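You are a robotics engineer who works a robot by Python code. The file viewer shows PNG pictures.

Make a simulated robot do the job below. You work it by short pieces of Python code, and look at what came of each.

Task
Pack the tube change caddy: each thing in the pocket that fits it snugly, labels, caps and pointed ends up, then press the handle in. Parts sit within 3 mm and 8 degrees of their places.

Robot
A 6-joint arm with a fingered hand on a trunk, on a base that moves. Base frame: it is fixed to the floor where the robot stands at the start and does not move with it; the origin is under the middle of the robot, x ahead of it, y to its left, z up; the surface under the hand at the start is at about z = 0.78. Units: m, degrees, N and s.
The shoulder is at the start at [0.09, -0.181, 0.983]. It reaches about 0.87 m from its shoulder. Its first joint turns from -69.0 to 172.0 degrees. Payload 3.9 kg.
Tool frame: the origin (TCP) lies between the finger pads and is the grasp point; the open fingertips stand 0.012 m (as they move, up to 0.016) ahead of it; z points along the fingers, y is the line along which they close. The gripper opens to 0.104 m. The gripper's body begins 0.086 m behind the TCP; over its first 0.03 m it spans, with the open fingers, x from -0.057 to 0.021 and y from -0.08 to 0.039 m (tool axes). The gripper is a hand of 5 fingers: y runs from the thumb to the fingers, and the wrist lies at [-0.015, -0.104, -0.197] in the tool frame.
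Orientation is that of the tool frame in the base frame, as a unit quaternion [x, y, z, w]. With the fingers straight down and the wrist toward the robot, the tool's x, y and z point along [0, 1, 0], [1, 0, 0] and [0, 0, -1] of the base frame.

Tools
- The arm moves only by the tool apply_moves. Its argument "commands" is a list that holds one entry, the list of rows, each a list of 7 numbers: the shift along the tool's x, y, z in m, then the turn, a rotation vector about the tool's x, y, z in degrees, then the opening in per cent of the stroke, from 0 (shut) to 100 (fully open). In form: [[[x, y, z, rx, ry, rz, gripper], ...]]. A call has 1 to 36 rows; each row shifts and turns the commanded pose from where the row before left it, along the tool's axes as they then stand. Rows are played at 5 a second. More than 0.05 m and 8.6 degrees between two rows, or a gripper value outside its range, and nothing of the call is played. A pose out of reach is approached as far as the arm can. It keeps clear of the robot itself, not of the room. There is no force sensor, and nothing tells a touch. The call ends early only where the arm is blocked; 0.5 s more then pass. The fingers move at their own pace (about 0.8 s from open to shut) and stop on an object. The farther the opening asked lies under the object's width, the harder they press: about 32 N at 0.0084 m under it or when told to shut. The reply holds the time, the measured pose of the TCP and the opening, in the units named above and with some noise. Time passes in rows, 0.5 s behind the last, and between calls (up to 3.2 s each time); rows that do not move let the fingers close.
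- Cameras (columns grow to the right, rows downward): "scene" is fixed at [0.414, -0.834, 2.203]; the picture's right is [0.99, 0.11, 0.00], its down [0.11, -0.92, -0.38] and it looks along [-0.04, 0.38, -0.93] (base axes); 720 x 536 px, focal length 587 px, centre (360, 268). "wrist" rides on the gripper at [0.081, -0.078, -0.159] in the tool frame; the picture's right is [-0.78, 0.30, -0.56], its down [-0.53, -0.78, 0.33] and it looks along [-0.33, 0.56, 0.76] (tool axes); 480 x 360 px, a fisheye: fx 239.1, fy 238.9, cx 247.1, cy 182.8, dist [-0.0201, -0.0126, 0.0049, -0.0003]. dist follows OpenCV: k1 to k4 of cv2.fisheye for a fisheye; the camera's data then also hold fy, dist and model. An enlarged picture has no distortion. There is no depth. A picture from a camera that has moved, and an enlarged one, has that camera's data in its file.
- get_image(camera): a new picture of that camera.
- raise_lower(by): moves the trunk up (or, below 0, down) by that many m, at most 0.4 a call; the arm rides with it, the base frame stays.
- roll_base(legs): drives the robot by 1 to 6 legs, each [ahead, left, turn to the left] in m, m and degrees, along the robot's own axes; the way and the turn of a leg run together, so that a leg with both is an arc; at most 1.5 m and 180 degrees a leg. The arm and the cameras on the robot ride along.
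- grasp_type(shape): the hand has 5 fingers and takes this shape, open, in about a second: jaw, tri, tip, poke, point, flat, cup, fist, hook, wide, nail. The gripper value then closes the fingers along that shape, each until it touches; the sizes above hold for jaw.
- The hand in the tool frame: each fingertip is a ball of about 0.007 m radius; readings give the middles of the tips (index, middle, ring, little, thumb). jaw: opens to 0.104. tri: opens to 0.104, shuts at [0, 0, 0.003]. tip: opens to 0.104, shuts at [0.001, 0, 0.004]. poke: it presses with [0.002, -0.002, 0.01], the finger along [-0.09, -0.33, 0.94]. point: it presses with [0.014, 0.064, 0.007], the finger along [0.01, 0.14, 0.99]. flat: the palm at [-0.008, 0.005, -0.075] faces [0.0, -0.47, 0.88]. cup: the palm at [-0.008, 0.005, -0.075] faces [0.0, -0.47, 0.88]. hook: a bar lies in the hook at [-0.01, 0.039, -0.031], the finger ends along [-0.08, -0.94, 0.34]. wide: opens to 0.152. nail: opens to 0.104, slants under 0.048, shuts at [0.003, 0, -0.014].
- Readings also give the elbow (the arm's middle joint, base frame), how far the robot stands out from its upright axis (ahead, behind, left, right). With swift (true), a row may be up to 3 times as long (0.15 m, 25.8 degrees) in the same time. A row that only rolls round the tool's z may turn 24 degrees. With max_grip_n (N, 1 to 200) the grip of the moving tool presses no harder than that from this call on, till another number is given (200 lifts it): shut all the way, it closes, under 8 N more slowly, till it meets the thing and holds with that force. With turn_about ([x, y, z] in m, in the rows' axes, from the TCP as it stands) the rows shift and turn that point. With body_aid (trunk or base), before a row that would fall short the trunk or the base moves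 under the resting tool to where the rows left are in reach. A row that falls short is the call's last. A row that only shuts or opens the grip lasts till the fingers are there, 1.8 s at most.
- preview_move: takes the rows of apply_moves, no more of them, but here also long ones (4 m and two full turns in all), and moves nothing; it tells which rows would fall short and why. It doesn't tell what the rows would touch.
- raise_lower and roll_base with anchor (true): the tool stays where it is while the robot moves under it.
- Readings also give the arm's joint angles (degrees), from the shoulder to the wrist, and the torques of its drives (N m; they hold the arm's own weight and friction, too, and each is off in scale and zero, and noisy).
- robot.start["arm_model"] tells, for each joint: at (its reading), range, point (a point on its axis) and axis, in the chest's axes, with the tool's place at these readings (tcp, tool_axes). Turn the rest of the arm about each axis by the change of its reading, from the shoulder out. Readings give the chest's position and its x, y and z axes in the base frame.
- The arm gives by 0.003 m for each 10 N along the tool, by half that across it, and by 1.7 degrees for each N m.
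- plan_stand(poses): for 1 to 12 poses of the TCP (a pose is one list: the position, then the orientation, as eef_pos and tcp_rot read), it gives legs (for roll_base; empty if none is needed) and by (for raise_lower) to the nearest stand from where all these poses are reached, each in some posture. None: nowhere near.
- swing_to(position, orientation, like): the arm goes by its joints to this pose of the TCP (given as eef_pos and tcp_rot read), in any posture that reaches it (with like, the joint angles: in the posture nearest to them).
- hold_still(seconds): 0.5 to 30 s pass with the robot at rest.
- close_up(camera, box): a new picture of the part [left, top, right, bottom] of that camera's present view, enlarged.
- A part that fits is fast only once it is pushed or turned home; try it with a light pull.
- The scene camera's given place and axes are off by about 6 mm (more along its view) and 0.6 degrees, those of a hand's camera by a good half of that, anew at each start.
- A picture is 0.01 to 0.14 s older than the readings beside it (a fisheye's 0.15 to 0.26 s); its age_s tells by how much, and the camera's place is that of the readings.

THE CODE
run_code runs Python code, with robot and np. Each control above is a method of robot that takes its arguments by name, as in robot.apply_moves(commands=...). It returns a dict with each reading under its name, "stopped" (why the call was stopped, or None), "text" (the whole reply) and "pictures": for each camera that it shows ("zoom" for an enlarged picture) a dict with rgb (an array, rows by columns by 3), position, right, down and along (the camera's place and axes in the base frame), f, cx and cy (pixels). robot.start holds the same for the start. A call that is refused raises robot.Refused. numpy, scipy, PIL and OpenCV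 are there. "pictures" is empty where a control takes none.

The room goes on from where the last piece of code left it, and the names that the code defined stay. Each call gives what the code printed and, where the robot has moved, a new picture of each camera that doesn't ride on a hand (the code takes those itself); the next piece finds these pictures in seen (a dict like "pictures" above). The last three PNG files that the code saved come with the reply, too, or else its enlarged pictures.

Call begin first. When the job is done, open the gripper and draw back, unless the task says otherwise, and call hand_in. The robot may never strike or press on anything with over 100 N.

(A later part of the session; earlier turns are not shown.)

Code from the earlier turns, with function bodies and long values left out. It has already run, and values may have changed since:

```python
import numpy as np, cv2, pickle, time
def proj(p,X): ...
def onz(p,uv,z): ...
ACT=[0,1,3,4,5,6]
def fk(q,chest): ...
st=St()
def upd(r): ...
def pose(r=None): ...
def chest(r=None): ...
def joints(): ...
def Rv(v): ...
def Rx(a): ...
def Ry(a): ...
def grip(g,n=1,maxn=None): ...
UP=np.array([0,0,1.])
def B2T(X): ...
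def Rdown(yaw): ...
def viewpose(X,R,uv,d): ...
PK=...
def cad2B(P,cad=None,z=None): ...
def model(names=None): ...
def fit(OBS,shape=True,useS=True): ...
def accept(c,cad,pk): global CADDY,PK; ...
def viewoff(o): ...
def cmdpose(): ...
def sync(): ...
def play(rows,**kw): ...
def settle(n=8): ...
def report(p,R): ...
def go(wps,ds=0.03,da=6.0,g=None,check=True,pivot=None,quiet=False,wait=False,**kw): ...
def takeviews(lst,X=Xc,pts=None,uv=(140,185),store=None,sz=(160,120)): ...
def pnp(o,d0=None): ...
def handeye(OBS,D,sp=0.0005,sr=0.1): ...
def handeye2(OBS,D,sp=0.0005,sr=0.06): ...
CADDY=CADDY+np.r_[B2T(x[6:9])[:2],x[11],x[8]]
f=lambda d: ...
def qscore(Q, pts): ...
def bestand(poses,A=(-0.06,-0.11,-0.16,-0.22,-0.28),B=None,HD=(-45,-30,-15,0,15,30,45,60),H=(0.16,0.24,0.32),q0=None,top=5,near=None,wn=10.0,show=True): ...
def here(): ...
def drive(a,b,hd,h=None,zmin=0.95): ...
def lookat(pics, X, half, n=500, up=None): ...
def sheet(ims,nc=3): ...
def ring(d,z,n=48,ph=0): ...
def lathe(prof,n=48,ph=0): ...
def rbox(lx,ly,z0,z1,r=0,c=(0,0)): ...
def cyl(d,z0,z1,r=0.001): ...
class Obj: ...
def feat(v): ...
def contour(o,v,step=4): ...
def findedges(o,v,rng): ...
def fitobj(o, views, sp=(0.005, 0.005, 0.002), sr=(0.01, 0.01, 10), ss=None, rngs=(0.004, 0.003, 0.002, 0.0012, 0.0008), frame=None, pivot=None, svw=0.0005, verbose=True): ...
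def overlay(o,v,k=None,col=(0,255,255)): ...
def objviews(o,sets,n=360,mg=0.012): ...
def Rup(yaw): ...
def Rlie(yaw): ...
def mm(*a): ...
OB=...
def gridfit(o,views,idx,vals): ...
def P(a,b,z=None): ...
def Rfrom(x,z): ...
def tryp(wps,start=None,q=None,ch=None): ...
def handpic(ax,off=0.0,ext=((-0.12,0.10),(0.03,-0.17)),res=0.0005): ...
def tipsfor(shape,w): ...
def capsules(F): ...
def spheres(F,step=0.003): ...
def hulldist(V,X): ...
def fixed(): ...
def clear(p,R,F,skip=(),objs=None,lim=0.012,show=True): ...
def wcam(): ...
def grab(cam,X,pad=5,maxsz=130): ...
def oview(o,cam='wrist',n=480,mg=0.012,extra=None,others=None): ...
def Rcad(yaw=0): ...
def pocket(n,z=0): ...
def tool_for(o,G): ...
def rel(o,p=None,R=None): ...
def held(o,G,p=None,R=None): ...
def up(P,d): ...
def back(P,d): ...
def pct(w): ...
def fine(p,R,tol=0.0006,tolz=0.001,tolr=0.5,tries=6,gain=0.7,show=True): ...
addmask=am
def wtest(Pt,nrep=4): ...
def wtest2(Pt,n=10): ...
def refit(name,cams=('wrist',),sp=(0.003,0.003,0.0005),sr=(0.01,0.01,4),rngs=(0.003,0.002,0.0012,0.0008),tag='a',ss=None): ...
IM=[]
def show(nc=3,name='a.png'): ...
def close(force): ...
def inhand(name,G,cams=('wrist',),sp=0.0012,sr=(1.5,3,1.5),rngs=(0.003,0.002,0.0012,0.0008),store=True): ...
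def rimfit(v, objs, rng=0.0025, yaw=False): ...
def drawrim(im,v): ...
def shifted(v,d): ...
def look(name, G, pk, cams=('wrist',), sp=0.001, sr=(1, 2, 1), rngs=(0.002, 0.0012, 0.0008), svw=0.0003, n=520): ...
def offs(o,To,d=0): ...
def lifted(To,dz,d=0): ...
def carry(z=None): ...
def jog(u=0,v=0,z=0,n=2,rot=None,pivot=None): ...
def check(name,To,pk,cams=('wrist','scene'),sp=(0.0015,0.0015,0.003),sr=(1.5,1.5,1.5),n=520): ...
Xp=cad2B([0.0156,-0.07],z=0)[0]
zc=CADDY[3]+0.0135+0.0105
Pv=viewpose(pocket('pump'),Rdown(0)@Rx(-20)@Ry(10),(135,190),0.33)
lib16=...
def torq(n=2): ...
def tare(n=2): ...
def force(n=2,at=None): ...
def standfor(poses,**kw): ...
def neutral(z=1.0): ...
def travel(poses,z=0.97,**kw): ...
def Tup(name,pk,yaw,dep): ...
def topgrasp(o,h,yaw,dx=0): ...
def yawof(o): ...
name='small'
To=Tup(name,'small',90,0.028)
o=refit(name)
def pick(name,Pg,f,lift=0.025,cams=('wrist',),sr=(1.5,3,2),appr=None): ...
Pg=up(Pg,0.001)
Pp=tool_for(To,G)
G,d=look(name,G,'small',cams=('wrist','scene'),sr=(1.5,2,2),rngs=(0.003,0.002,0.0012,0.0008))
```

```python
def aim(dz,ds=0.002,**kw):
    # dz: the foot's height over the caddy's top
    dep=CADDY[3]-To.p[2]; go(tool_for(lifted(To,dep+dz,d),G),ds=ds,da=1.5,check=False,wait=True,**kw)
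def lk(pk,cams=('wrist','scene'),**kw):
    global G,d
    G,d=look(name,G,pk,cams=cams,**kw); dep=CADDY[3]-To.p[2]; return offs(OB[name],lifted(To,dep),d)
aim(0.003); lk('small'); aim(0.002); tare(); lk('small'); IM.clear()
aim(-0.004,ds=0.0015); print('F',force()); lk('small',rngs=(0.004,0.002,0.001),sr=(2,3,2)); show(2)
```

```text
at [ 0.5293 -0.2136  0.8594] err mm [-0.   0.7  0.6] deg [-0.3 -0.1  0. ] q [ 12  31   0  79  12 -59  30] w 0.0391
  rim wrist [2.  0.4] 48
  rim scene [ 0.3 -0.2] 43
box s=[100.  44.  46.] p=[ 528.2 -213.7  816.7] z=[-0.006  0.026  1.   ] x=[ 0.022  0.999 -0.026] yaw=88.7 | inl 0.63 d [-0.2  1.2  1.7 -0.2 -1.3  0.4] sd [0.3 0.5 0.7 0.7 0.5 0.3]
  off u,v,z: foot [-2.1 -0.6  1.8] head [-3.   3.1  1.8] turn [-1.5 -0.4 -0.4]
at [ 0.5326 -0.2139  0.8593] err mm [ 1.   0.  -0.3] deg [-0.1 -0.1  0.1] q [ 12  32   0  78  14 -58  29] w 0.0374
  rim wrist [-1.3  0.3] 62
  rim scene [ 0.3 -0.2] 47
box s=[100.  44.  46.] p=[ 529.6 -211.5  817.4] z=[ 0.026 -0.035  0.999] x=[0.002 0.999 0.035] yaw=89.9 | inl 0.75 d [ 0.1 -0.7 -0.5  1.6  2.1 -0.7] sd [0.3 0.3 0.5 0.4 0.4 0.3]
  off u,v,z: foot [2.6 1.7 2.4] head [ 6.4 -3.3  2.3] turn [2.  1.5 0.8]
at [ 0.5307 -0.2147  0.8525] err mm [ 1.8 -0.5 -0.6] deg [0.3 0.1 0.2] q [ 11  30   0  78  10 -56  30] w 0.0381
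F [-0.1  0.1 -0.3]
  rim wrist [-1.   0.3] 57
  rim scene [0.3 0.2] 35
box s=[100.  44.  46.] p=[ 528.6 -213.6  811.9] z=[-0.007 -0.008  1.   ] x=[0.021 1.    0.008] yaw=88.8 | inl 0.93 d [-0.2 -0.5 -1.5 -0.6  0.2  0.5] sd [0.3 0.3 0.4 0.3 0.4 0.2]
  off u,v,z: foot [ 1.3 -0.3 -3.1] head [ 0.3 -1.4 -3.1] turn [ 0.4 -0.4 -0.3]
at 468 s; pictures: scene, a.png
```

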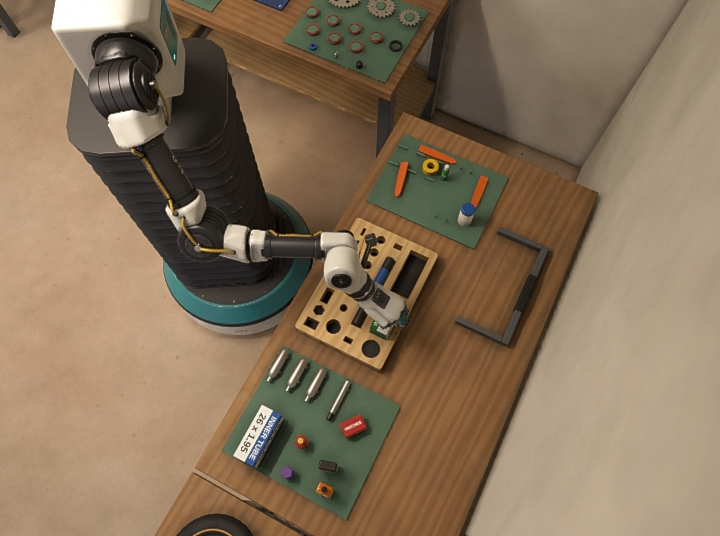

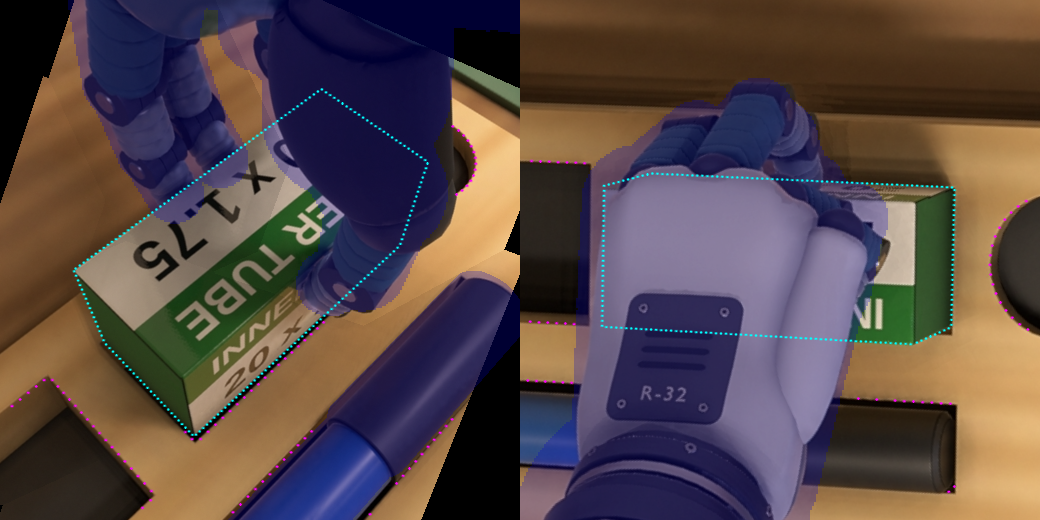

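```python
def sink(dz,steps=2):
    # straight down along the present line, to foot height dz over the caddy's top
    z=held(OB[name],G,*st.cmd).p[2]-CADDY[3]
    for k in range(steps):
        go(up(st.cmd,(dz-z)/steps),ds=0.003,check=False,wait=True); print('   F',force(1))
def release(w,rise=0.04,dirv=None):
    grip(pct(w),2); settle(); c,R=st.cmd
    go((c+(UP if dirv is None else dirv)*rise,R),ds=0.01,check=False); OB[name]=To.copy()
jog(u=-0.6,n=1)
sink(-0.0255,3); release(0.052,0.05); check(name,To,'small'); show(2)
```

```text
at [ 0.5286 -0.2149  0.8532] err mm [ 0.2 -0.6  0.1] deg [0.2 0.  0.2] q [ 11  30   0  78  10 -57  31] w 0.0365
at [ 0.5279 -0.2148  0.8451] err mm [-0.5 -0.6 -0.4] deg [0.3 0.1 0.2] q [ 11  30   0  77  10 -55  30] w 0.0365
   F [ 0.5  0.  -0.4]
at [ 0.5272 -0.2127  0.8372] err mm [-1.2  1.5 -0.6] deg [0.2 0.  0.3] q [ 11  29   0  76   9 -54  30] w 0.0368
   F [ 0.6 -0.2 -0.3]
at [ 0.5295 -0.2156  0.8303] err mm [ 1.1 -1.4  0.1] deg [0.2 0.  0.3] q [ 12  29   0  74   9 -53  30] w 0.0364
   F [ 1.1  0.1 -0.5]
at [ 0.529  -0.2139  0.8795] err mm [ 0.6  0.4 -0.7] deg [ 0.1 -0.   0.3] q [ 11  32   0  83  12 -61  32] w 0.0524
  rim wrist [-0.8  0.2] 57
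  rim scene [-0.1  0.3] 22
box s=[100.  44.  46.] p=[ 528.  -214.3  786.9] z=[-0.002 -0.003  1.   ] x=[0.017 1.    0.003] yaw=89.0 | inl 0.98 d [-0.3 -0.8 -0.   0.2 -0.1 -0.1] sd [0.5 0.5 0.9 0.9 1.4 0.4]
  off u,v,z: foot [-0.2 -0.8 -0. ] head [-0.5 -1.2 -0. ] turn [ 0.2 -0.1 -0.1]
at 479 s; pictures: scene, a.png
```

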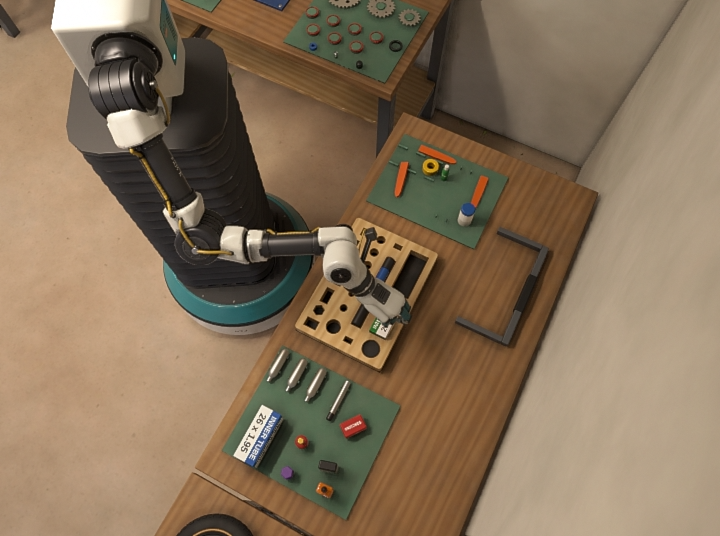

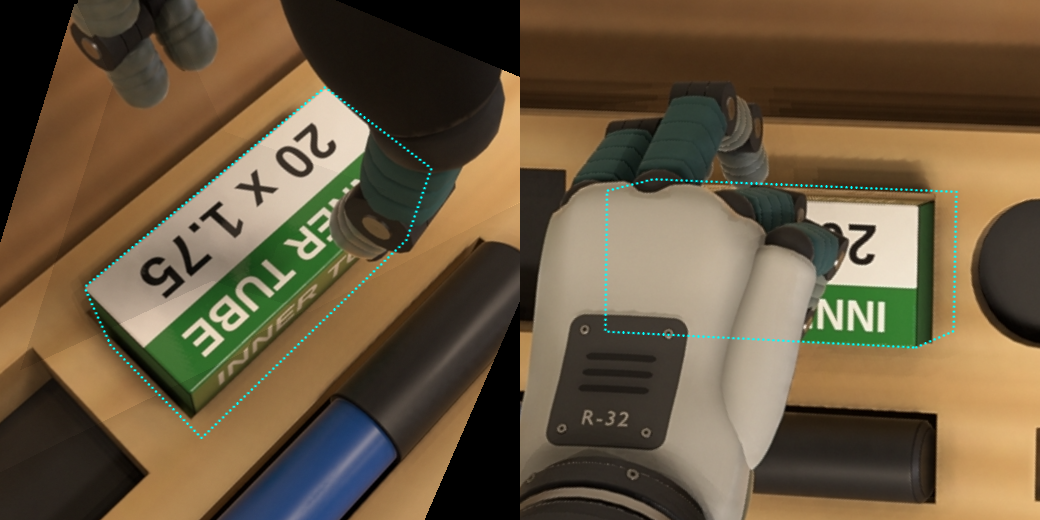

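```python
name='tape'; o=OB[name]; o.s[:]=mm(44,19)
for yaw in range(-90,121,15):
    Pg=topgrasp(o,0.0135,yaw); c=clear(*Pg,tipsfor('tri',0.054),skip=[name,'matA','table'],show=False); print(yaw,c[:3])
To=Tup(name,'tape',0,0.010)
for yaw in (-30,0,30):
    Pp=topgrasp(lifted(To,0.004),0.0135,yaw); print('place',yaw,clear(*Pp,tipsfor('tri',0.052),skip=[name],show=False))
```

```text
-90 [(0.5, 'rib460_216', 'ix3'), (0.7, 'rib460_279', 'th3'), (1.4, 'L1', 'th3')]
-75 [(0.3, 'rib460_216', 'ix3'), (2.1, 'L1', 'th3'), (2.4, 'rib460_279', 'th3')]
-60 [(0.5, 'rib460_216', 'mid3'), (4.4, 'L1', 'th3'), (8.5, 'rib460_279', 'th3')]
-45 [(-1.7, 'glue', 'ix2'), (0.3, 'rib460_216', 'mid3'), (5.2, 'rib403_279', 'th3')]
-30 [(-12.8, 'glue', 'ix2'), (0.8, 'rib460_216', 'mid3'), (8.3, 'rib403_279', 'th3')]
-15 [(-7.1, 'glue', 'ix2'), (6.2, 'rib460_216', 'mid3')]
0 [(-14.4, 'glue', 'mid2')]
15 [(-2.3, 'glue', 'mid2'), (8.5, 'rib460_279', 'ix3')]
30 [(-3.8, 'glue', 'ring1'), (2.2, 'rib460_279', 'ix3'), (6.0, 'rib403_216', 'th3')]
45 [(-6.4, 'glue', 'lit1'), (0.3, 'rib460_279', 'ix3'), (4.0, 'rib403_216', 'th3')]
60 [(-5.9, 'glue', 'lit1'), (0.3, 'rib460_279', 'ix3'), (1.4, 'L1', 'ix3')]
75 [(-2.4, 'glue', 'lit2'), (0.3, 'rib460_279', 'ix3'), (0.6, 'L1', 'ix3')]
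90 [(0.3, 'rib460_279', 'mid3'), (0.7, 'glue', 'lit2'), (0.9, 'rib460_216', 'th3')]
105 [(0.3, 'rib460_279', 'mid3'), (0.6, 'L1', 'mid3'), (0.7, 'rib460_216', 'th3')]
120 [(0.7, 'rib460_216', 'th3'), (1.2, 'L1', 'mid3'), (2.4, 'rib460_279', 'mid3')]
place -30 [(0.1, 'caddy', 'ix3'), (11.8, 'small', 'th3')]
place 0 [(0.1, 'caddy', 'ix3')]
place 30 [(0.1, 'caddy', 'ix3'), (2.5, 'small', 'ix3')]
at 479 s; pictures: none, as the robot has not moved
```

```python
name='big'; o=OB[name]; o.s[:]=mm(125,50,53.5); o.p[2]=0.7862
Pg=topgrasp(o,0.042,yawof(o)-90); G=rel(o,*Pg); To=Tup(name,'big',90,0.028); Pp=tool_for(To,G)
clear(*Pg,tipsfor('tri',0.062),skip=[name]); clear(*Pp,tipsfor('tri',0.058),skip=[name])
travel([up(Pg,0.14),Pg])
go([up(Pg,0.14),up(Pg,0.05)],g=pct(0.062))
o=refit(name); Pg=tool_for(o,G)
G=pick(name,Pg,12,cams=('wrist','scene')); show()
```

```text
clear: []
  clear: [(6.6, 'caddy', 'ix3'), (6.8, 'pump', 'th3')]
(-0.15, -0.15, 0.0, 0.32) 28.6 [ 23.  34.  86.  35. -73.  -2.] [ 23.  26.  64.  32. -53. -13.]
base [-0.153 -0.149 -0.6  ] trunk 0.318 tcp [ 0.3334 -0.6534  0.9705]
at [ 0.3866 -0.5965  0.8793] err mm [-1.   0.2 -2.2] deg [ 0.3  0.  -0.1] q [ 22  29   0  75  32 -61  -8] w 0.0624
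box s=[125.   50.   53.5] p=[ 387.2 -597.2  785.7] z=[0. 0. 1.] x=[0.013 1.    0.   ] yaw=89.3 | inl 0.97 d [-0.5 -0.4 -0.5  0.   0.  -0. ] sd [0.1 0.1 0.3 0.  0.  0.1]
at [ 0.3873 -0.5975  0.8311] err mm [ 0.1 -0.3  0.1] deg [ 0.1  0.1 -0.1] q [ 23  26   0  66  32 -54 -13] w 0.0624
  closed w 0.043 tips [[0.0095, 0.0285, 0.004], [-0.01, 0.0288, 0.0039], [-0.0001, -0.0322, 0.0027]]
at [ 0.3872 -0.5969  0.8559] err mm [ 0.   0.3 -0.1] deg [ 0.2 -0.  -0.1] q [ 22  28   0  70  32 -58 -10] w 0.0434
box s=[125.   50.   53.5] p=[ 385.3 -596.9  811.2] z=[-0.001 -0.007  1.   ] x=[0.012 1.    0.007] yaw=89.3 | inl 0.95 d [-0.6 -1.8 -0.7  0.   0.3 -0. ] sd [0.3 0.4 0.4 0.2 0.2 0.1]
at 495 s; pictures: scene, a.png
```

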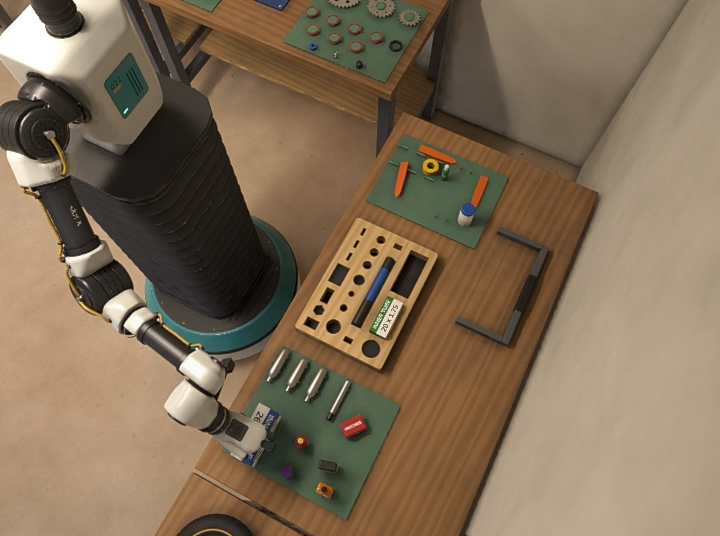

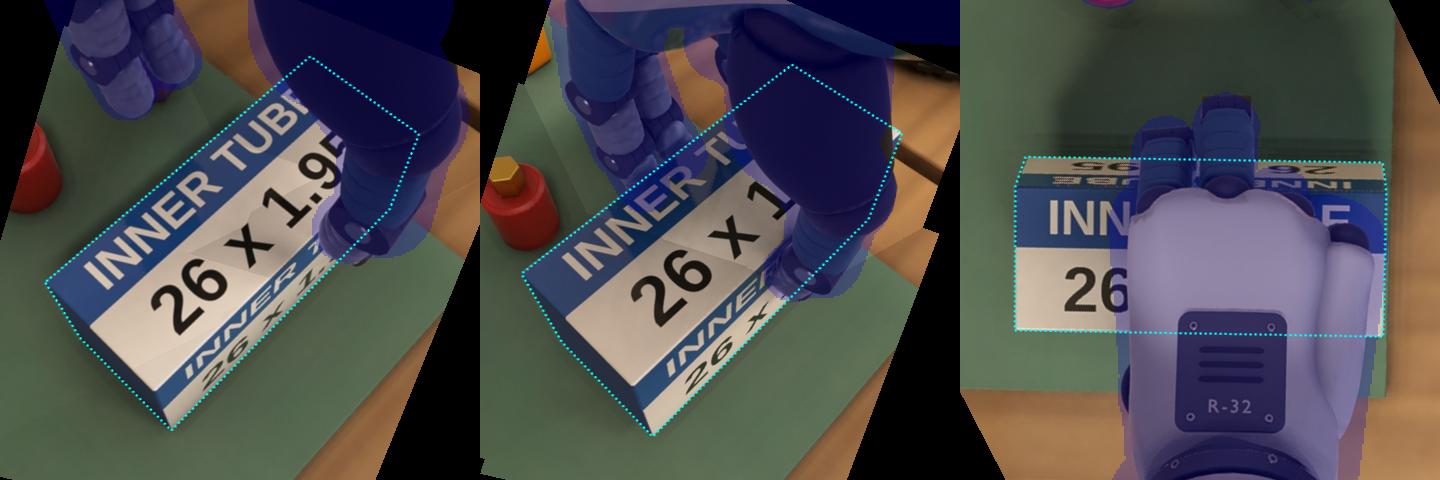

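```python
def look(name,G,pk,cams=('wrist',),sp=0.001,sr=(1,2,1),rngs=(0.002,0.0012,0.0008),svw=0.0003,n=480):
    settle(); p,R=pose(); o=held(OB[name],G); oth=[x for k,x in OB.items() if k!=name]
    PP=model()[0]; ex=cad2B(PP[np.linalg.norm(PP-PK[pk][1][:2],axis=1)<0.085]); ds=[]; vs=[]
    for c in cams:
        vw=oview(o,c,n=800,mg=0.008,extra=ex,others=oth); d,k=rimfit(vw,oth+[o]); ds.append(d); print('  rim',c,(B2T(d)*1000).round(1)[:2],k)
        cc,r=o.ctr(); v=addmask(lookat(vw['src'],cc,r+0.018,n),others=oth,target=cc); v['rim']=proj(v,onz(vw,vw['rim'],CADDY[3])) if 'rim' in vw else []
        vs.append(v)
    v2=[v if i==0 else shifted(v,ds[i]-ds[0]) for i,v in enumerate(vs)]
    o=fitobj(o,v2,sp=np.broadcast_to(sp,3),sr=sr,rngs=rngs,frame=R,pivot=p,svw=svw); OB[name]=o
    IM.extend(drawrim(overlay(o,w,k),v) for k,(v,w) in enumerate(zip(vs,v2)))
    return rel(o,p,R),ds[0]
def over(pk,hz=0.012,zt=0.97,**kw):
    global d
    d=np.zeros(3); Pp=tool_for(To,G); hi=(np.r_[Pp[0][:2],zt],Pp[1]); travel([hi,Pp],z=zt)
    go([hi,tool_for(lifted(To,CADDY[3]-To.p[2]+hz),G)],ds=0.025,wait=True); lk(pk,sr=(1.5,2,2),rngs=(0.003,0.002,0.0012,0.0008),**kw)
over('big'); aim(0.009); lk('big'); show(2)
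```

```text
(-0.15, -0.15, 50.0, 0.32) 30.0 [ 19.  28.  91.   0. -85.  48.] [ 16.  21.  69.  -8. -62.  51.]
base [-0.15  -0.147 49.9  ] trunk 0.318 tcp [ 0.5389 -0.0193  0.9693]
at [ 0.534  -0.0817  0.8732] err mm [ 1.8 -1.3  1.6] deg [0.1 0.1 0. ] q [ 15  24   0  79  -5 -70  50] w 0.0424
  rim wrist [-0.7  0.3] 83
  rim scene [ 0.3 -0.3] 84
box s=[125.   50.   53.5] p=[530.4 -81.9 828.1] z=[-0.004 -0.006  1.   ] x=[0.015 1.    0.006] yaw=89.1 | inl 0.60 d [-0.1 -1.9  0.4 -0.3  0.3 -0. ] sd [0.3 0.3 0.6 0.2 0.4 0.2]
  off u,v,z: foot [ 0.8 -1.4 13.2] head [ 0.1 -2.5 13.2] turn [ 0.4 -0.2  0. ]
at [ 0.5338 -0.0798  0.8699] err mm [0.3 0.3 0.9] deg [-0.   0.3  0. ] q [ 16  24   0  78  -5 -70  49] w 0.0428
  rim wrist [-0.9  0.5] 72
  rim scene [ 0.3 -0.3] 84
box s=[125.   50.   53.5] p=[530.5 -80.6 825.3] z=[-0.001  0.019  1.   ] x=[ 0.034  0.999 -0.019] yaw=88.1 | inl 0.86 d [ 0.4  0.6 -0.6 -0.3 -1.   1.1] sd [0.3 0.2 0.4 0.2 0.3 0.2]
  off u,v,z: foot [ 1.1 -0.4 10.4] head [ 0.9  3.  10.4] turn [-1.1 -0.1 -1.1]
at 508 s; pictures: scene, a.png
```

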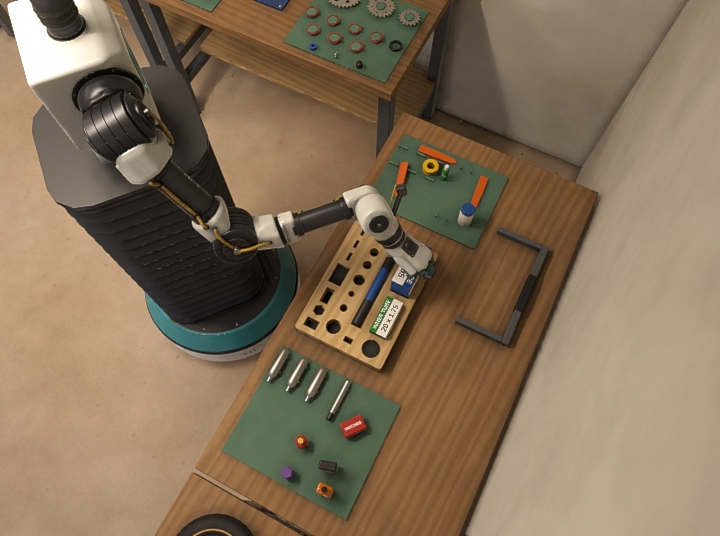

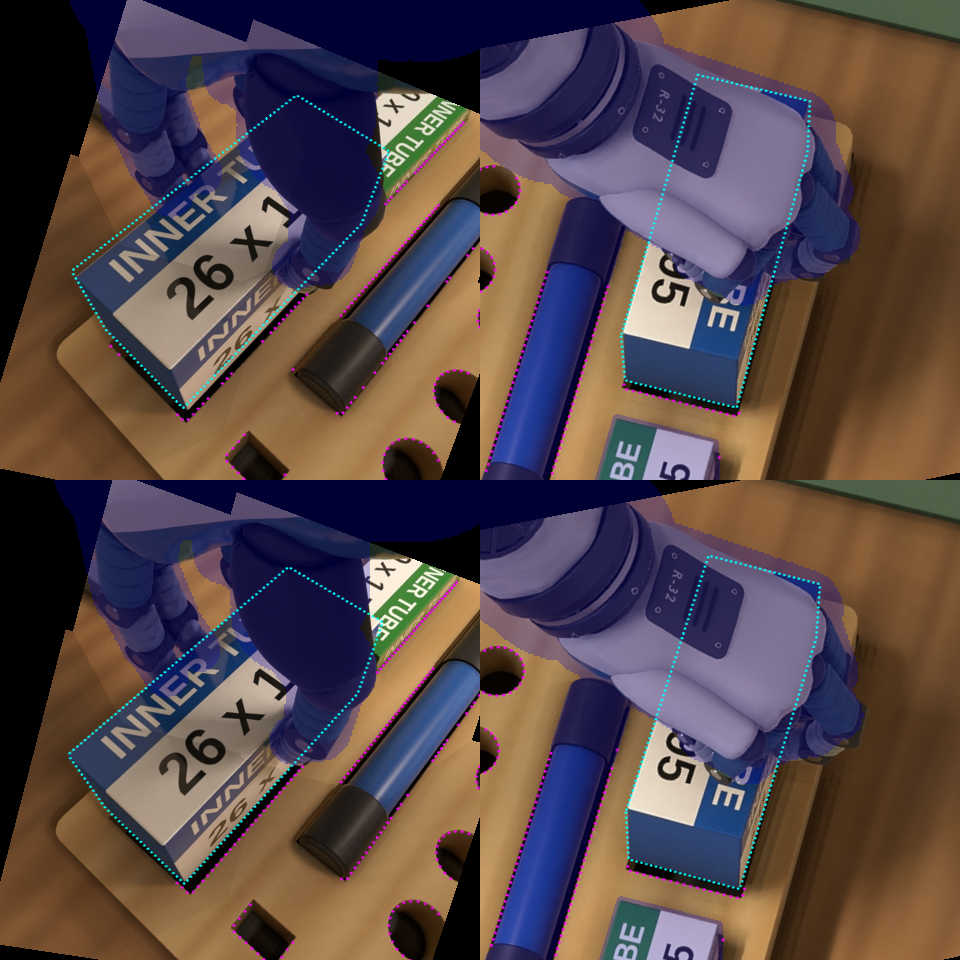

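```python
def watch(n=4,mv=False):
    for i in range(n):
        if mv: go(up(st.cmd,0.002*(-1)**i),quiet=True,check=False)
        upd(robot.hold_still(seconds=0.7)); p,R=pose(); o=held(OB[name],G); v=oview(o,'wrist',others=[])
        o=fitobj(o,[v],sp=(0.001,0.001,0.0005),sr=(2,3,2),rngs=(0.003,0.002,0.001),frame=R,pivot=p,verbose=False)
        print((o.dx*[1e3,1e3,1e3,1,1,1]).round(1),round(o.inl,2),st.last['gripper_width'],(np.array(st.last['fingertips'])[[0,1,4]]*1000).round(1).tolist())
watch(5); print('moving'); watch(6,True)
```

```text
[-0.2  0.1  0.1  0.5 -0.5 -1.1] 0.96 0.043 [[9.5, 28.5, 4.0], [-8.7, 26.4, 2.9], [0.3, -32.6, 2.8]]
[-0.2  0.1  0.1  0.5 -0.5 -1.1] 0.96 0.043 [[9.5, 28.5, 4.0], [-8.7, 26.4, 2.9], [0.3, -32.6, 2.8]]
[-0.2  0.1  0.1  0.4 -0.5 -1.1] 0.95 0.043 [[9.5, 28.5, 4.0], [-8.7, 26.4, 2.9], [0.3, -32.6, 2.8]]
[-0.1  0.1  0.1  0.5 -0.5 -0.9] 0.95 0.043 [[9.5, 28.5, 4.0], [-8.7, 26.4, 2.9], [0.3, -32.6, 2.8]]
[-0.1  0.1  0.1  0.5 -0.5 -0.9] 0.96 0.043 [[9.5, 28.5, 4.0], [-8.7, 26.4, 2.9], [0.3, -32.6, 2.8]]
moving
[ 0.7  1.1 -0.2  0.2 -0.4 -0.9] 0.94 0.043 [[9.5, 28.5, 4.0], [-8.7, 26.4, 2.9], [0.3, -32.6, 2.8]]
[ 0.4  1.3 -0.2  0.7 -0.7  0. ] 0.94 0.0427 [[9.5, 28.5, 4.0], [-8.7, 26.4, 2.9], [0.7, -31.9, 3.1]]
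[ 1.   0.8 -0.1  0.5  0.2 -1. ] 0.91 0.0424 [[9.5, 28.5, 4.0], [-8.0, 28.5, 3.8], [-0.5, -31.6, 3.4]]
[ 0.3  1.4 -0.3  0.6  0.2 -0.9] 0.92 0.0424 [[9.5, 28.5, 4.0], [-8.0, 28.5, 3.8], [-0.5, -31.6, 3.4]]
[-0.7 -1.2  0.3  0.2  0.  -1. ] 0.88 0.0424 [[9.5, 28.5, 4.0], [-8.0, 28.5, 3.8], [-0.5, -31.6, 3.4]]
[ 0.3 -1.6  0.4 -0.3  0.1 -0.9] 0.88 0.0424 [[9.5, 28.5, 4.0], [-8.0, 28.5, 3.8], [-0.5, -31.6, 3.4]]
at 519 s; pictures: scene, 1258_zoom.png, 1259_zoom.png, 1260_zoom.png
```

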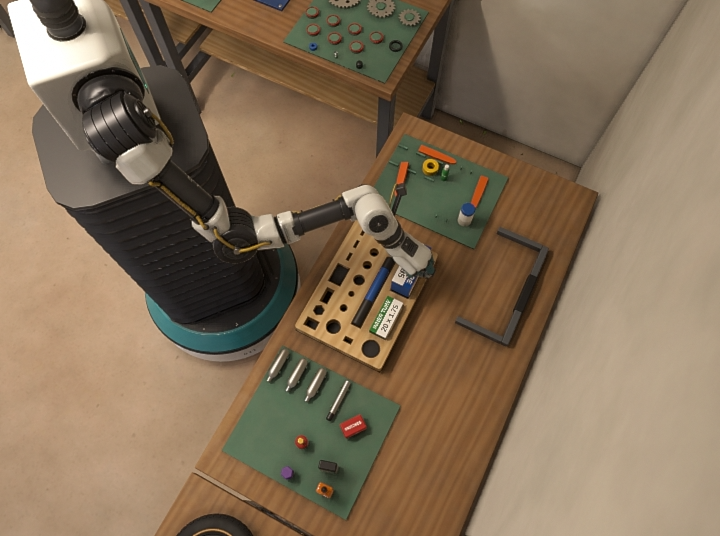

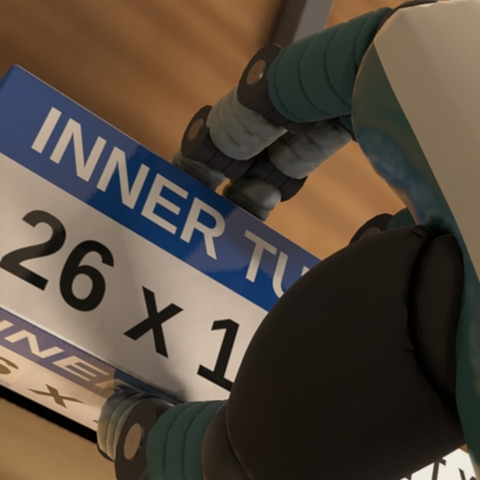

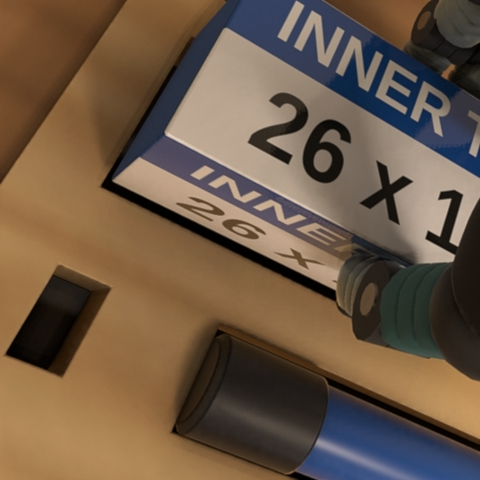

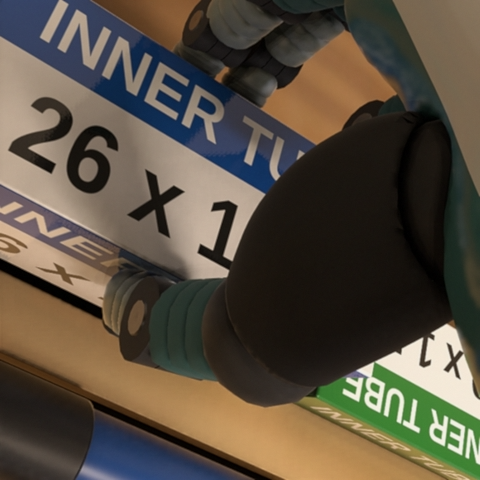

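```python
o=held(OB[name],G); p,R=pose(); W=Rv(R@np.array([0.3,-0.2,-0.8])); o=Obj(o.kind,o.s,p+W@(o.p-p)+R@mm(0.3,0,0),W@o.R); G=rel(o)
aim(0.003); tare(); aim(-0.004,ds=0.0012); print('F',force())
G0=G; d0=d; lk('big',rngs=(0.004,0.002,0.001),sr=(2,3,2)); G=G0; d=d0; show(2)
```

```text
at [ 0.533  -0.0813  0.8611] err mm [ 0.3 -0.8 -1.3] deg [0.2 0.2 0.3] q [ 15  24   0  78  -4 -68  50] w 0.0424
at [ 0.5333 -0.0806  0.8568] err mm [ 0.7 -0.1  1.4] deg [0.3 0.2 0.1] q [ 15  24   0  77  -4 -67  50] w 0.0422
F [-0.2  0.  -0.1]
  rim wrist [-1.1  1.5] 58
  rim scene [ 0.3 -0.3] 79
box s=[125.   50.   53.5] p=[529.  -78.7 812.5] z=[ 0.008 -0.018  1.   ] x=[0.009 1.    0.018] yaw=89.5 | inl 0.76 d [ 0.8 -0.7 -0.1  0.2  1.  -0.2] sd [0.2 0.2 0.4 0.2 0.3 0.2]
  off u,v,z: foot [-0.2  0.5 -2.4] head [ 1.2 -2.6 -2.5] turn [1.  0.5 0.4]
at 525 s; pictures: scene, a.png
```

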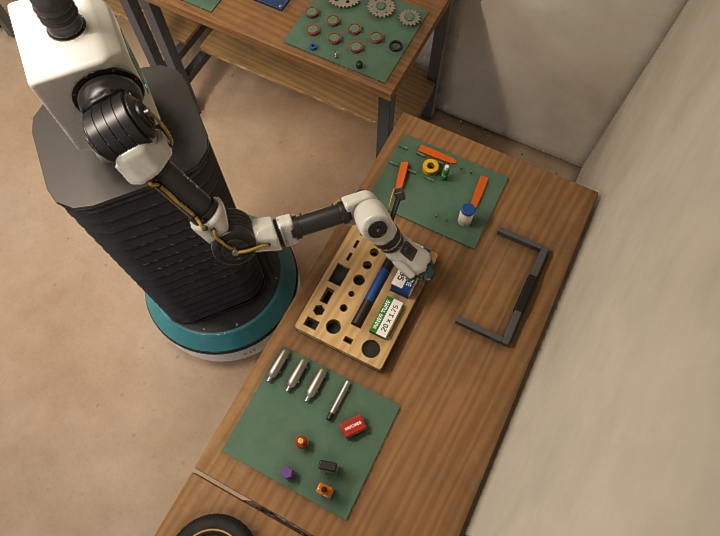

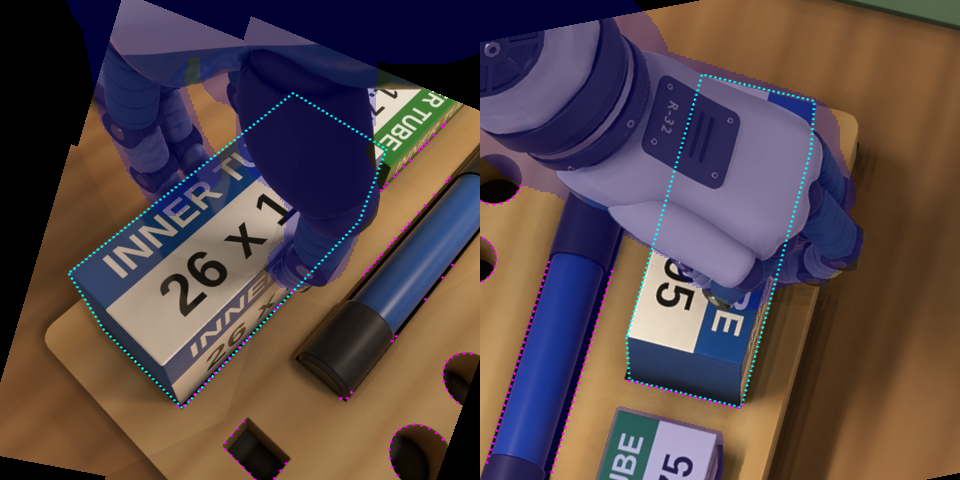

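```python
def sink(dz,step=0.005,lim=3.0):
    while True:
        z=held(OB[name],G,*st.cmd).p[2]-CADDY[3]
        if z-dz<0.0003: return True
        go(up(st.cmd,max(dz-z,-step)),ds=0.002,check=False,wait=True,quiet=True); F=force(1)
        print('   foot %.1f (measured %.1f) F'%(max(dz,z-step)*1000,(held(OB[name],G).p[2]-CADDY[3])*1000),F)
        if F[2]>lim: return False
if sink(-0.027):
    release(0.059,0.055); check(name,To,'big'); show(2)
```

```text
foot -9.0 (measured -9.3) F [ 0.  -0.  -0.1]
   foot -14.0 (measured -13.7) F [ 0.5 -0.  -0.1]
   foot -19.0 (measured -18.6) F [ 0.2 -0.1 -0.1]
   foot -24.0 (measured -22.1) F [ 0.1 -0.  -0.1]
   foot -27.0 (measured -27.0) F [ 0.4 -0.4  0.7]
at [ 0.5321 -0.0805  0.887 ] err mm [-0.5  0.  -0.4] deg [0.2 0.2 0.1] q [ 15  25   0  82  -2 -72  49] w 0.0606
  rim wrist [-0.8  0.5] 45
  rim scene [ 0.4 -0.4] 56
box s=[125.   50.   53.5] p=[530.4 -79.8 789.2] z=[-0.004  0.002  1.   ] x=[ 0.01   1.    -0.002] yaw=89.5 | inl 0.97 d [-0.   0.9  2.2 -0.1 -0.3  0.3] sd [0.5 0.4 0.8 0.5 1.1 0.2]
  off u,v,z: foot [0.1 0.9 2.2] head [-0.7  1.2  2.2] turn [-0.1 -0.3  0.3]
at 539 s; pictures: scene, a.png
```

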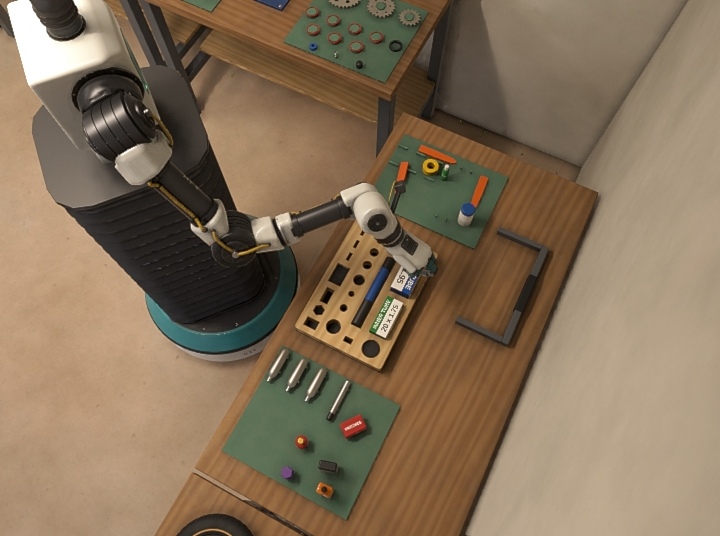

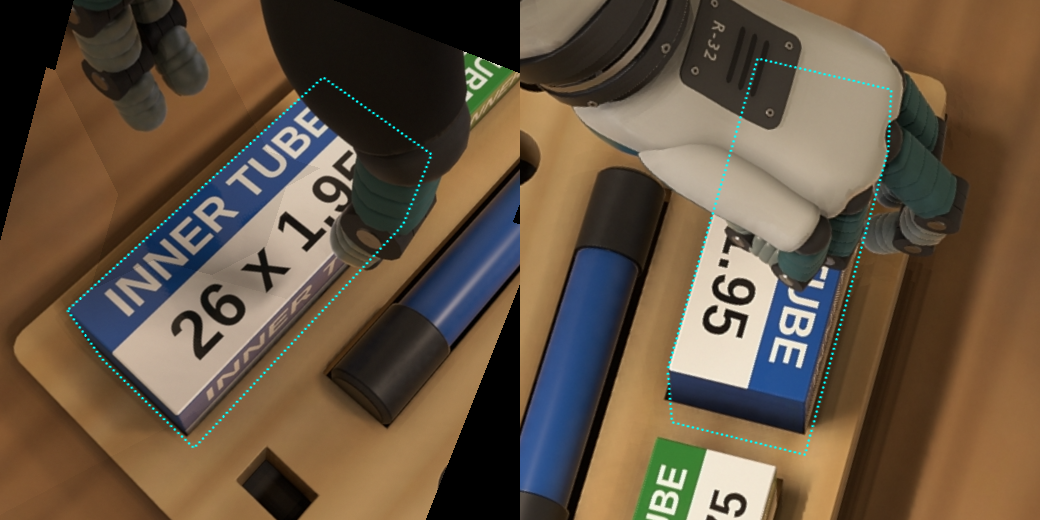

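```python
def fetch(nm,h,dyaw,shape,wopen,f,pk,tyaw,dep,dx=0,hov=0.05,zt=0.97,absyaw=None,cams=('wrist','scene'),sr=(0.01,0.01,4)):
    global name,G,To
    name=nm; o=OB[name]; Pg=topgrasp(o,h,yawof(o)+dyaw if absyaw is None else absyaw,dx); G=rel(o,*Pg); To=Tup(name,pk,tyaw,dep); Pp=tool_for(To,G)
    c=clear(*Pg,tipsfor(shape,wopen),skip=[name]); clear(*Pp,tipsfor(shape,wopen-0.004),skip=[name])
    assert not c or c[0][0]>0
    hi=(np.r_[Pg[0][:2],zt],Pg[1]); travel([hi,Pg],z=zt)
    if st.last['shape']!=shape: upd(robot.grasp_type(shape=shape))
    go([hi,up(Pg,hov)],g=pct(wopen))
    o=refit(name,sr=sr); Pg=tool_for(o,G)
    assert o.inl>0.6 and np.abs(o.dx[:2]).max()<0.004
    G=pick(name,Pg,f,cams=cams)
OB['patch'].s[:]=mm(54,34,26,3.6); OB['patch'].p[2]=0.786
fetch('patch',0.019,-90,'tri',0.046,8,'patch',90,0.013)
over('patch'); show(3)
```

```text
clear: [(11.4, 'matB', 'ix3')]
  clear: [(-1.4, 'caddy', 'ix3')]
(-0.07, -0.21, 30.0, 0.32) 26.7 [  7.  43.  95.   9. -88.  69.] [  9.  29.  68.  -6. -63.  69.]
base [-0.072 -0.209 30.1  ] trunk 0.318 tcp [ 0.5938 -0.3819  0.9673]
at [ 0.5672 -0.4798  0.8591] err mm [-2.   0.8  0.8] deg [-0.1  0.2  0.3] q [  7  33   0  81  -1 -73  68] w 0.0462
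rbox s=[54.  34.  26.   3.6] p=[ 570.  -479.5  785.5] z=[0. 0. 1.] x=[0.621 0.784 0.   ] yaw=51.6 | inl 1.00 d [ 0.7  1.1 -0.5  0.   0.  -0. ] sd [0.1 0.2 0.3 0.  0.  0.2]
at [ 0.5689 -0.4798  0.8079] err mm [-1.1 -0.2  0.1] deg [-0.1  0.2  0.3] q [  9  29   0  70  -6 -64  69] w 0.0462
  closed w 0.0302 tips [[0.0083, 0.0211, 0.0033], [-0.0099, 0.0218, 0.003], [0.0003, -0.0232, 0.002]]
at [ 0.5698 -0.481   0.8336] err mm [-0.2 -1.5  0.8] deg [0.  0.3 0.3] q [  8  31   0  75  -4 -69  68] w 0.0302
rbox s=[54.  34.  26.   3.6] p=[ 569.3 -479.5  810. ] z=[0.009 0.002 1.   ] x=[ 0.612  0.791 -0.007] yaw=52.2 | inl 1.00 d [ 0.2 -1.8  1.1  0.3 -0.4 -0.6] sd [0.5 0.6 0.8 1.1 1.  0.5]
(-0.25, 0.03, 20.0, 0.32) 29.6 [ 18.  23.  97.  10. -80.  22.] [ 15.  17.  76.   4. -56.  21.]
base [-0.247  0.024 19.4  ] trunk 0.318 tcp [ 0.3362 -0.3526  0.97  ]
at [ 0.3715 -0.1611  0.8516] err mm [0.4 1.1 1.1] deg [ 0.  -0.2 -0.2] q [ 14  17   0  83   4 -62  21] w 0.0288
  rim wrist [-0.3  0.5] 68
  rim scene [ 0.2 -0.2] 177
rbox s=[54.  34.  26.   3.6] p=[ 369.2 -160.6  827.5] z=[0.001 0.008 1.   ] x=[ 0.027  1.    -0.008] yaw=88.4 | inl 0.85 d [-0.4 -1.2  0.4  0.2 -0.6  0.5] sd [0.4 0.5 0.8 1.2 1.4 0.7]
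  off u,v,z: foot [-0.5  0.1 12.6] head [-0.4  0.7 12.6] turn [-0.5  0.1 -0.7]
at 567 s; pictures: scene, a.png
```

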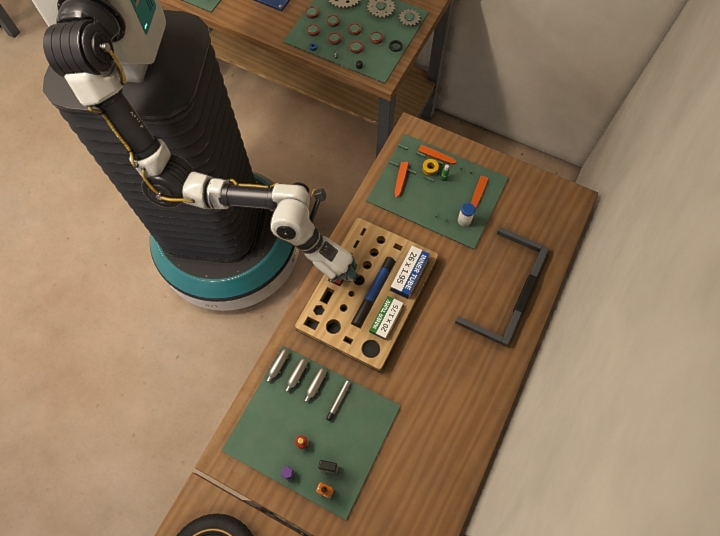

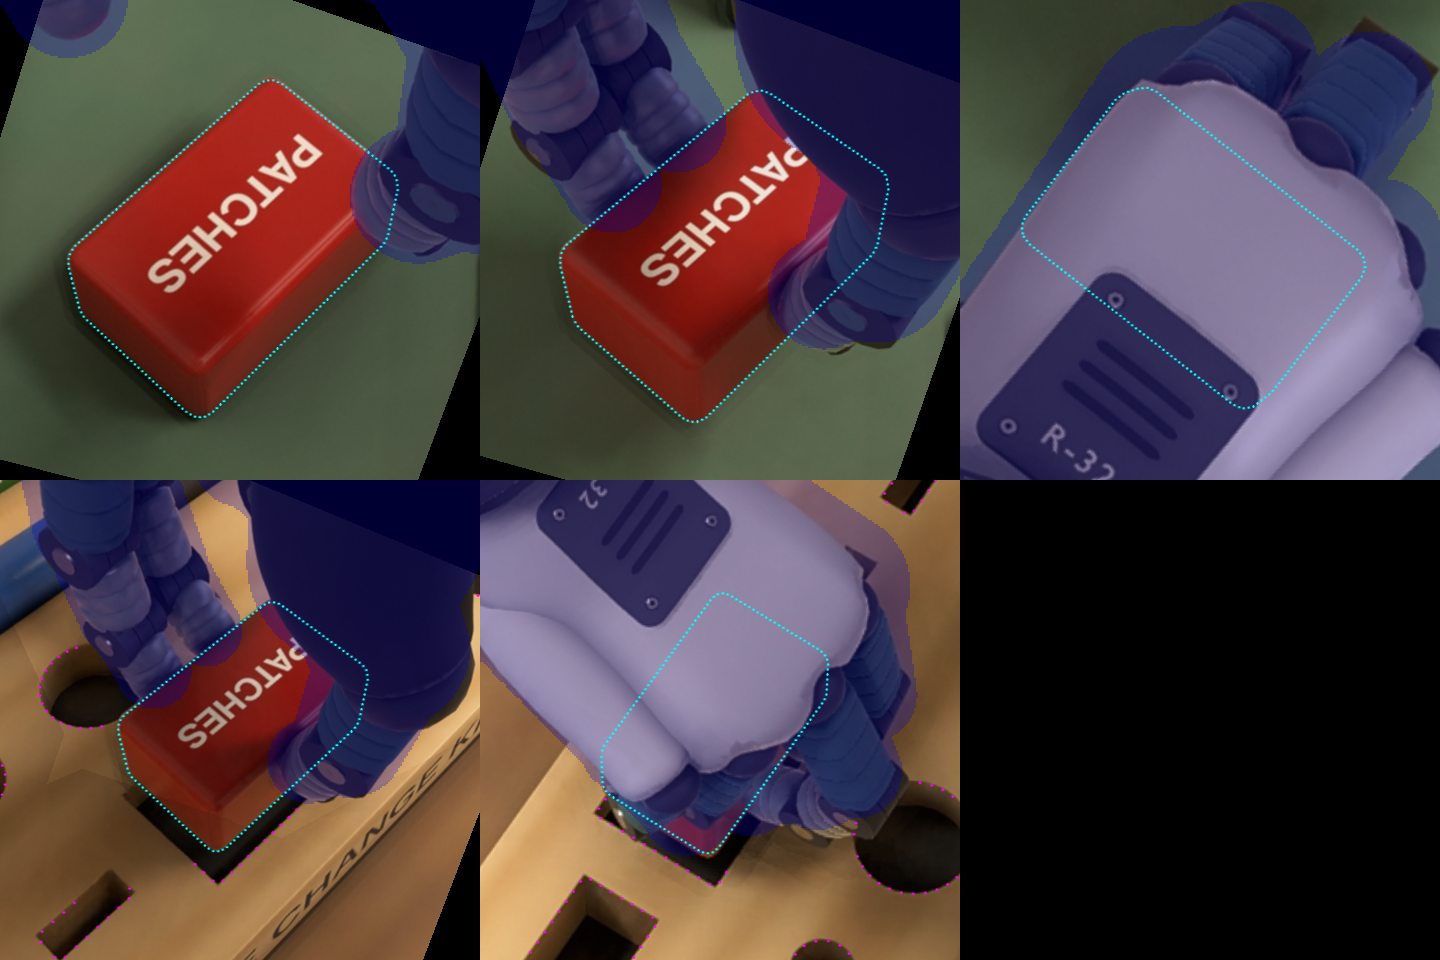

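```python
def put(pk,dz,wrel,rise=0.05,dirv=None,lim=3.0):
    aim(0.003); tare(); aim(0.0,quiet=True)
    if sink(dz,0.004,lim):
        release(wrel,rise,dirv); check(name,To,pk); return True
    print('blocked'); G0=G; o=look(name,G,pk,cams=('wrist','scene'),rngs=(0.005,0.003,0.001),sp=0.003,sr=(3,6,3)); offs(OB[name],lifted(To,CADDY[3]-To.p[2]),o[1]); return False
print(G[0]*1000)
put('patch',-0.0105,0.044); show(2)
```

```text
[-0.6354 -2.2692 24.051 ]
at [ 0.3725 -0.1608  0.8427] err mm [0.5 0.5 0.7] deg [-0.   0.2 -0.1] q [ 14  17   0  81   5 -60  20] w 0.0295
   foot -4.0 (measured -2.9) F [-0.1  0.1  0. ]
   foot -8.0 (measured -6.6) F [ 0.2 -0.1 -0.3]
   foot -10.5 (measured -9.1) F [-0.1 -0.1 -0.2]
at [ 0.3724 -0.1614  0.8809] err mm [ 0.4 -0.1  2.4] deg [-0.1  0.2 -0.1] q [ 14  18   0  88   6 -67  21] w 0.043
  rim wrist [-0.4 -0.2] 49
  rim scene [-0.2 -0.3] 37
rbox s=[54.  34.  26.   3.6] p=[ 370.7 -160.9  802.5] z=[-0.     0.008  1.   ] x=[-0.004  1.    -0.008] yaw=90.2 | inl 0.97 d [ 0.7  0.3  0.6 -0.5 -0.   1.1] sd [0.3 0.5 0.8 1.2 1.4 0.6]
  off u,v,z: foot [0.7 0.2 0.6] head [0.7 0.9 0.6] turn [-0.5 -0.   1.1]
at 579 s; pictures: scene, a.png
```

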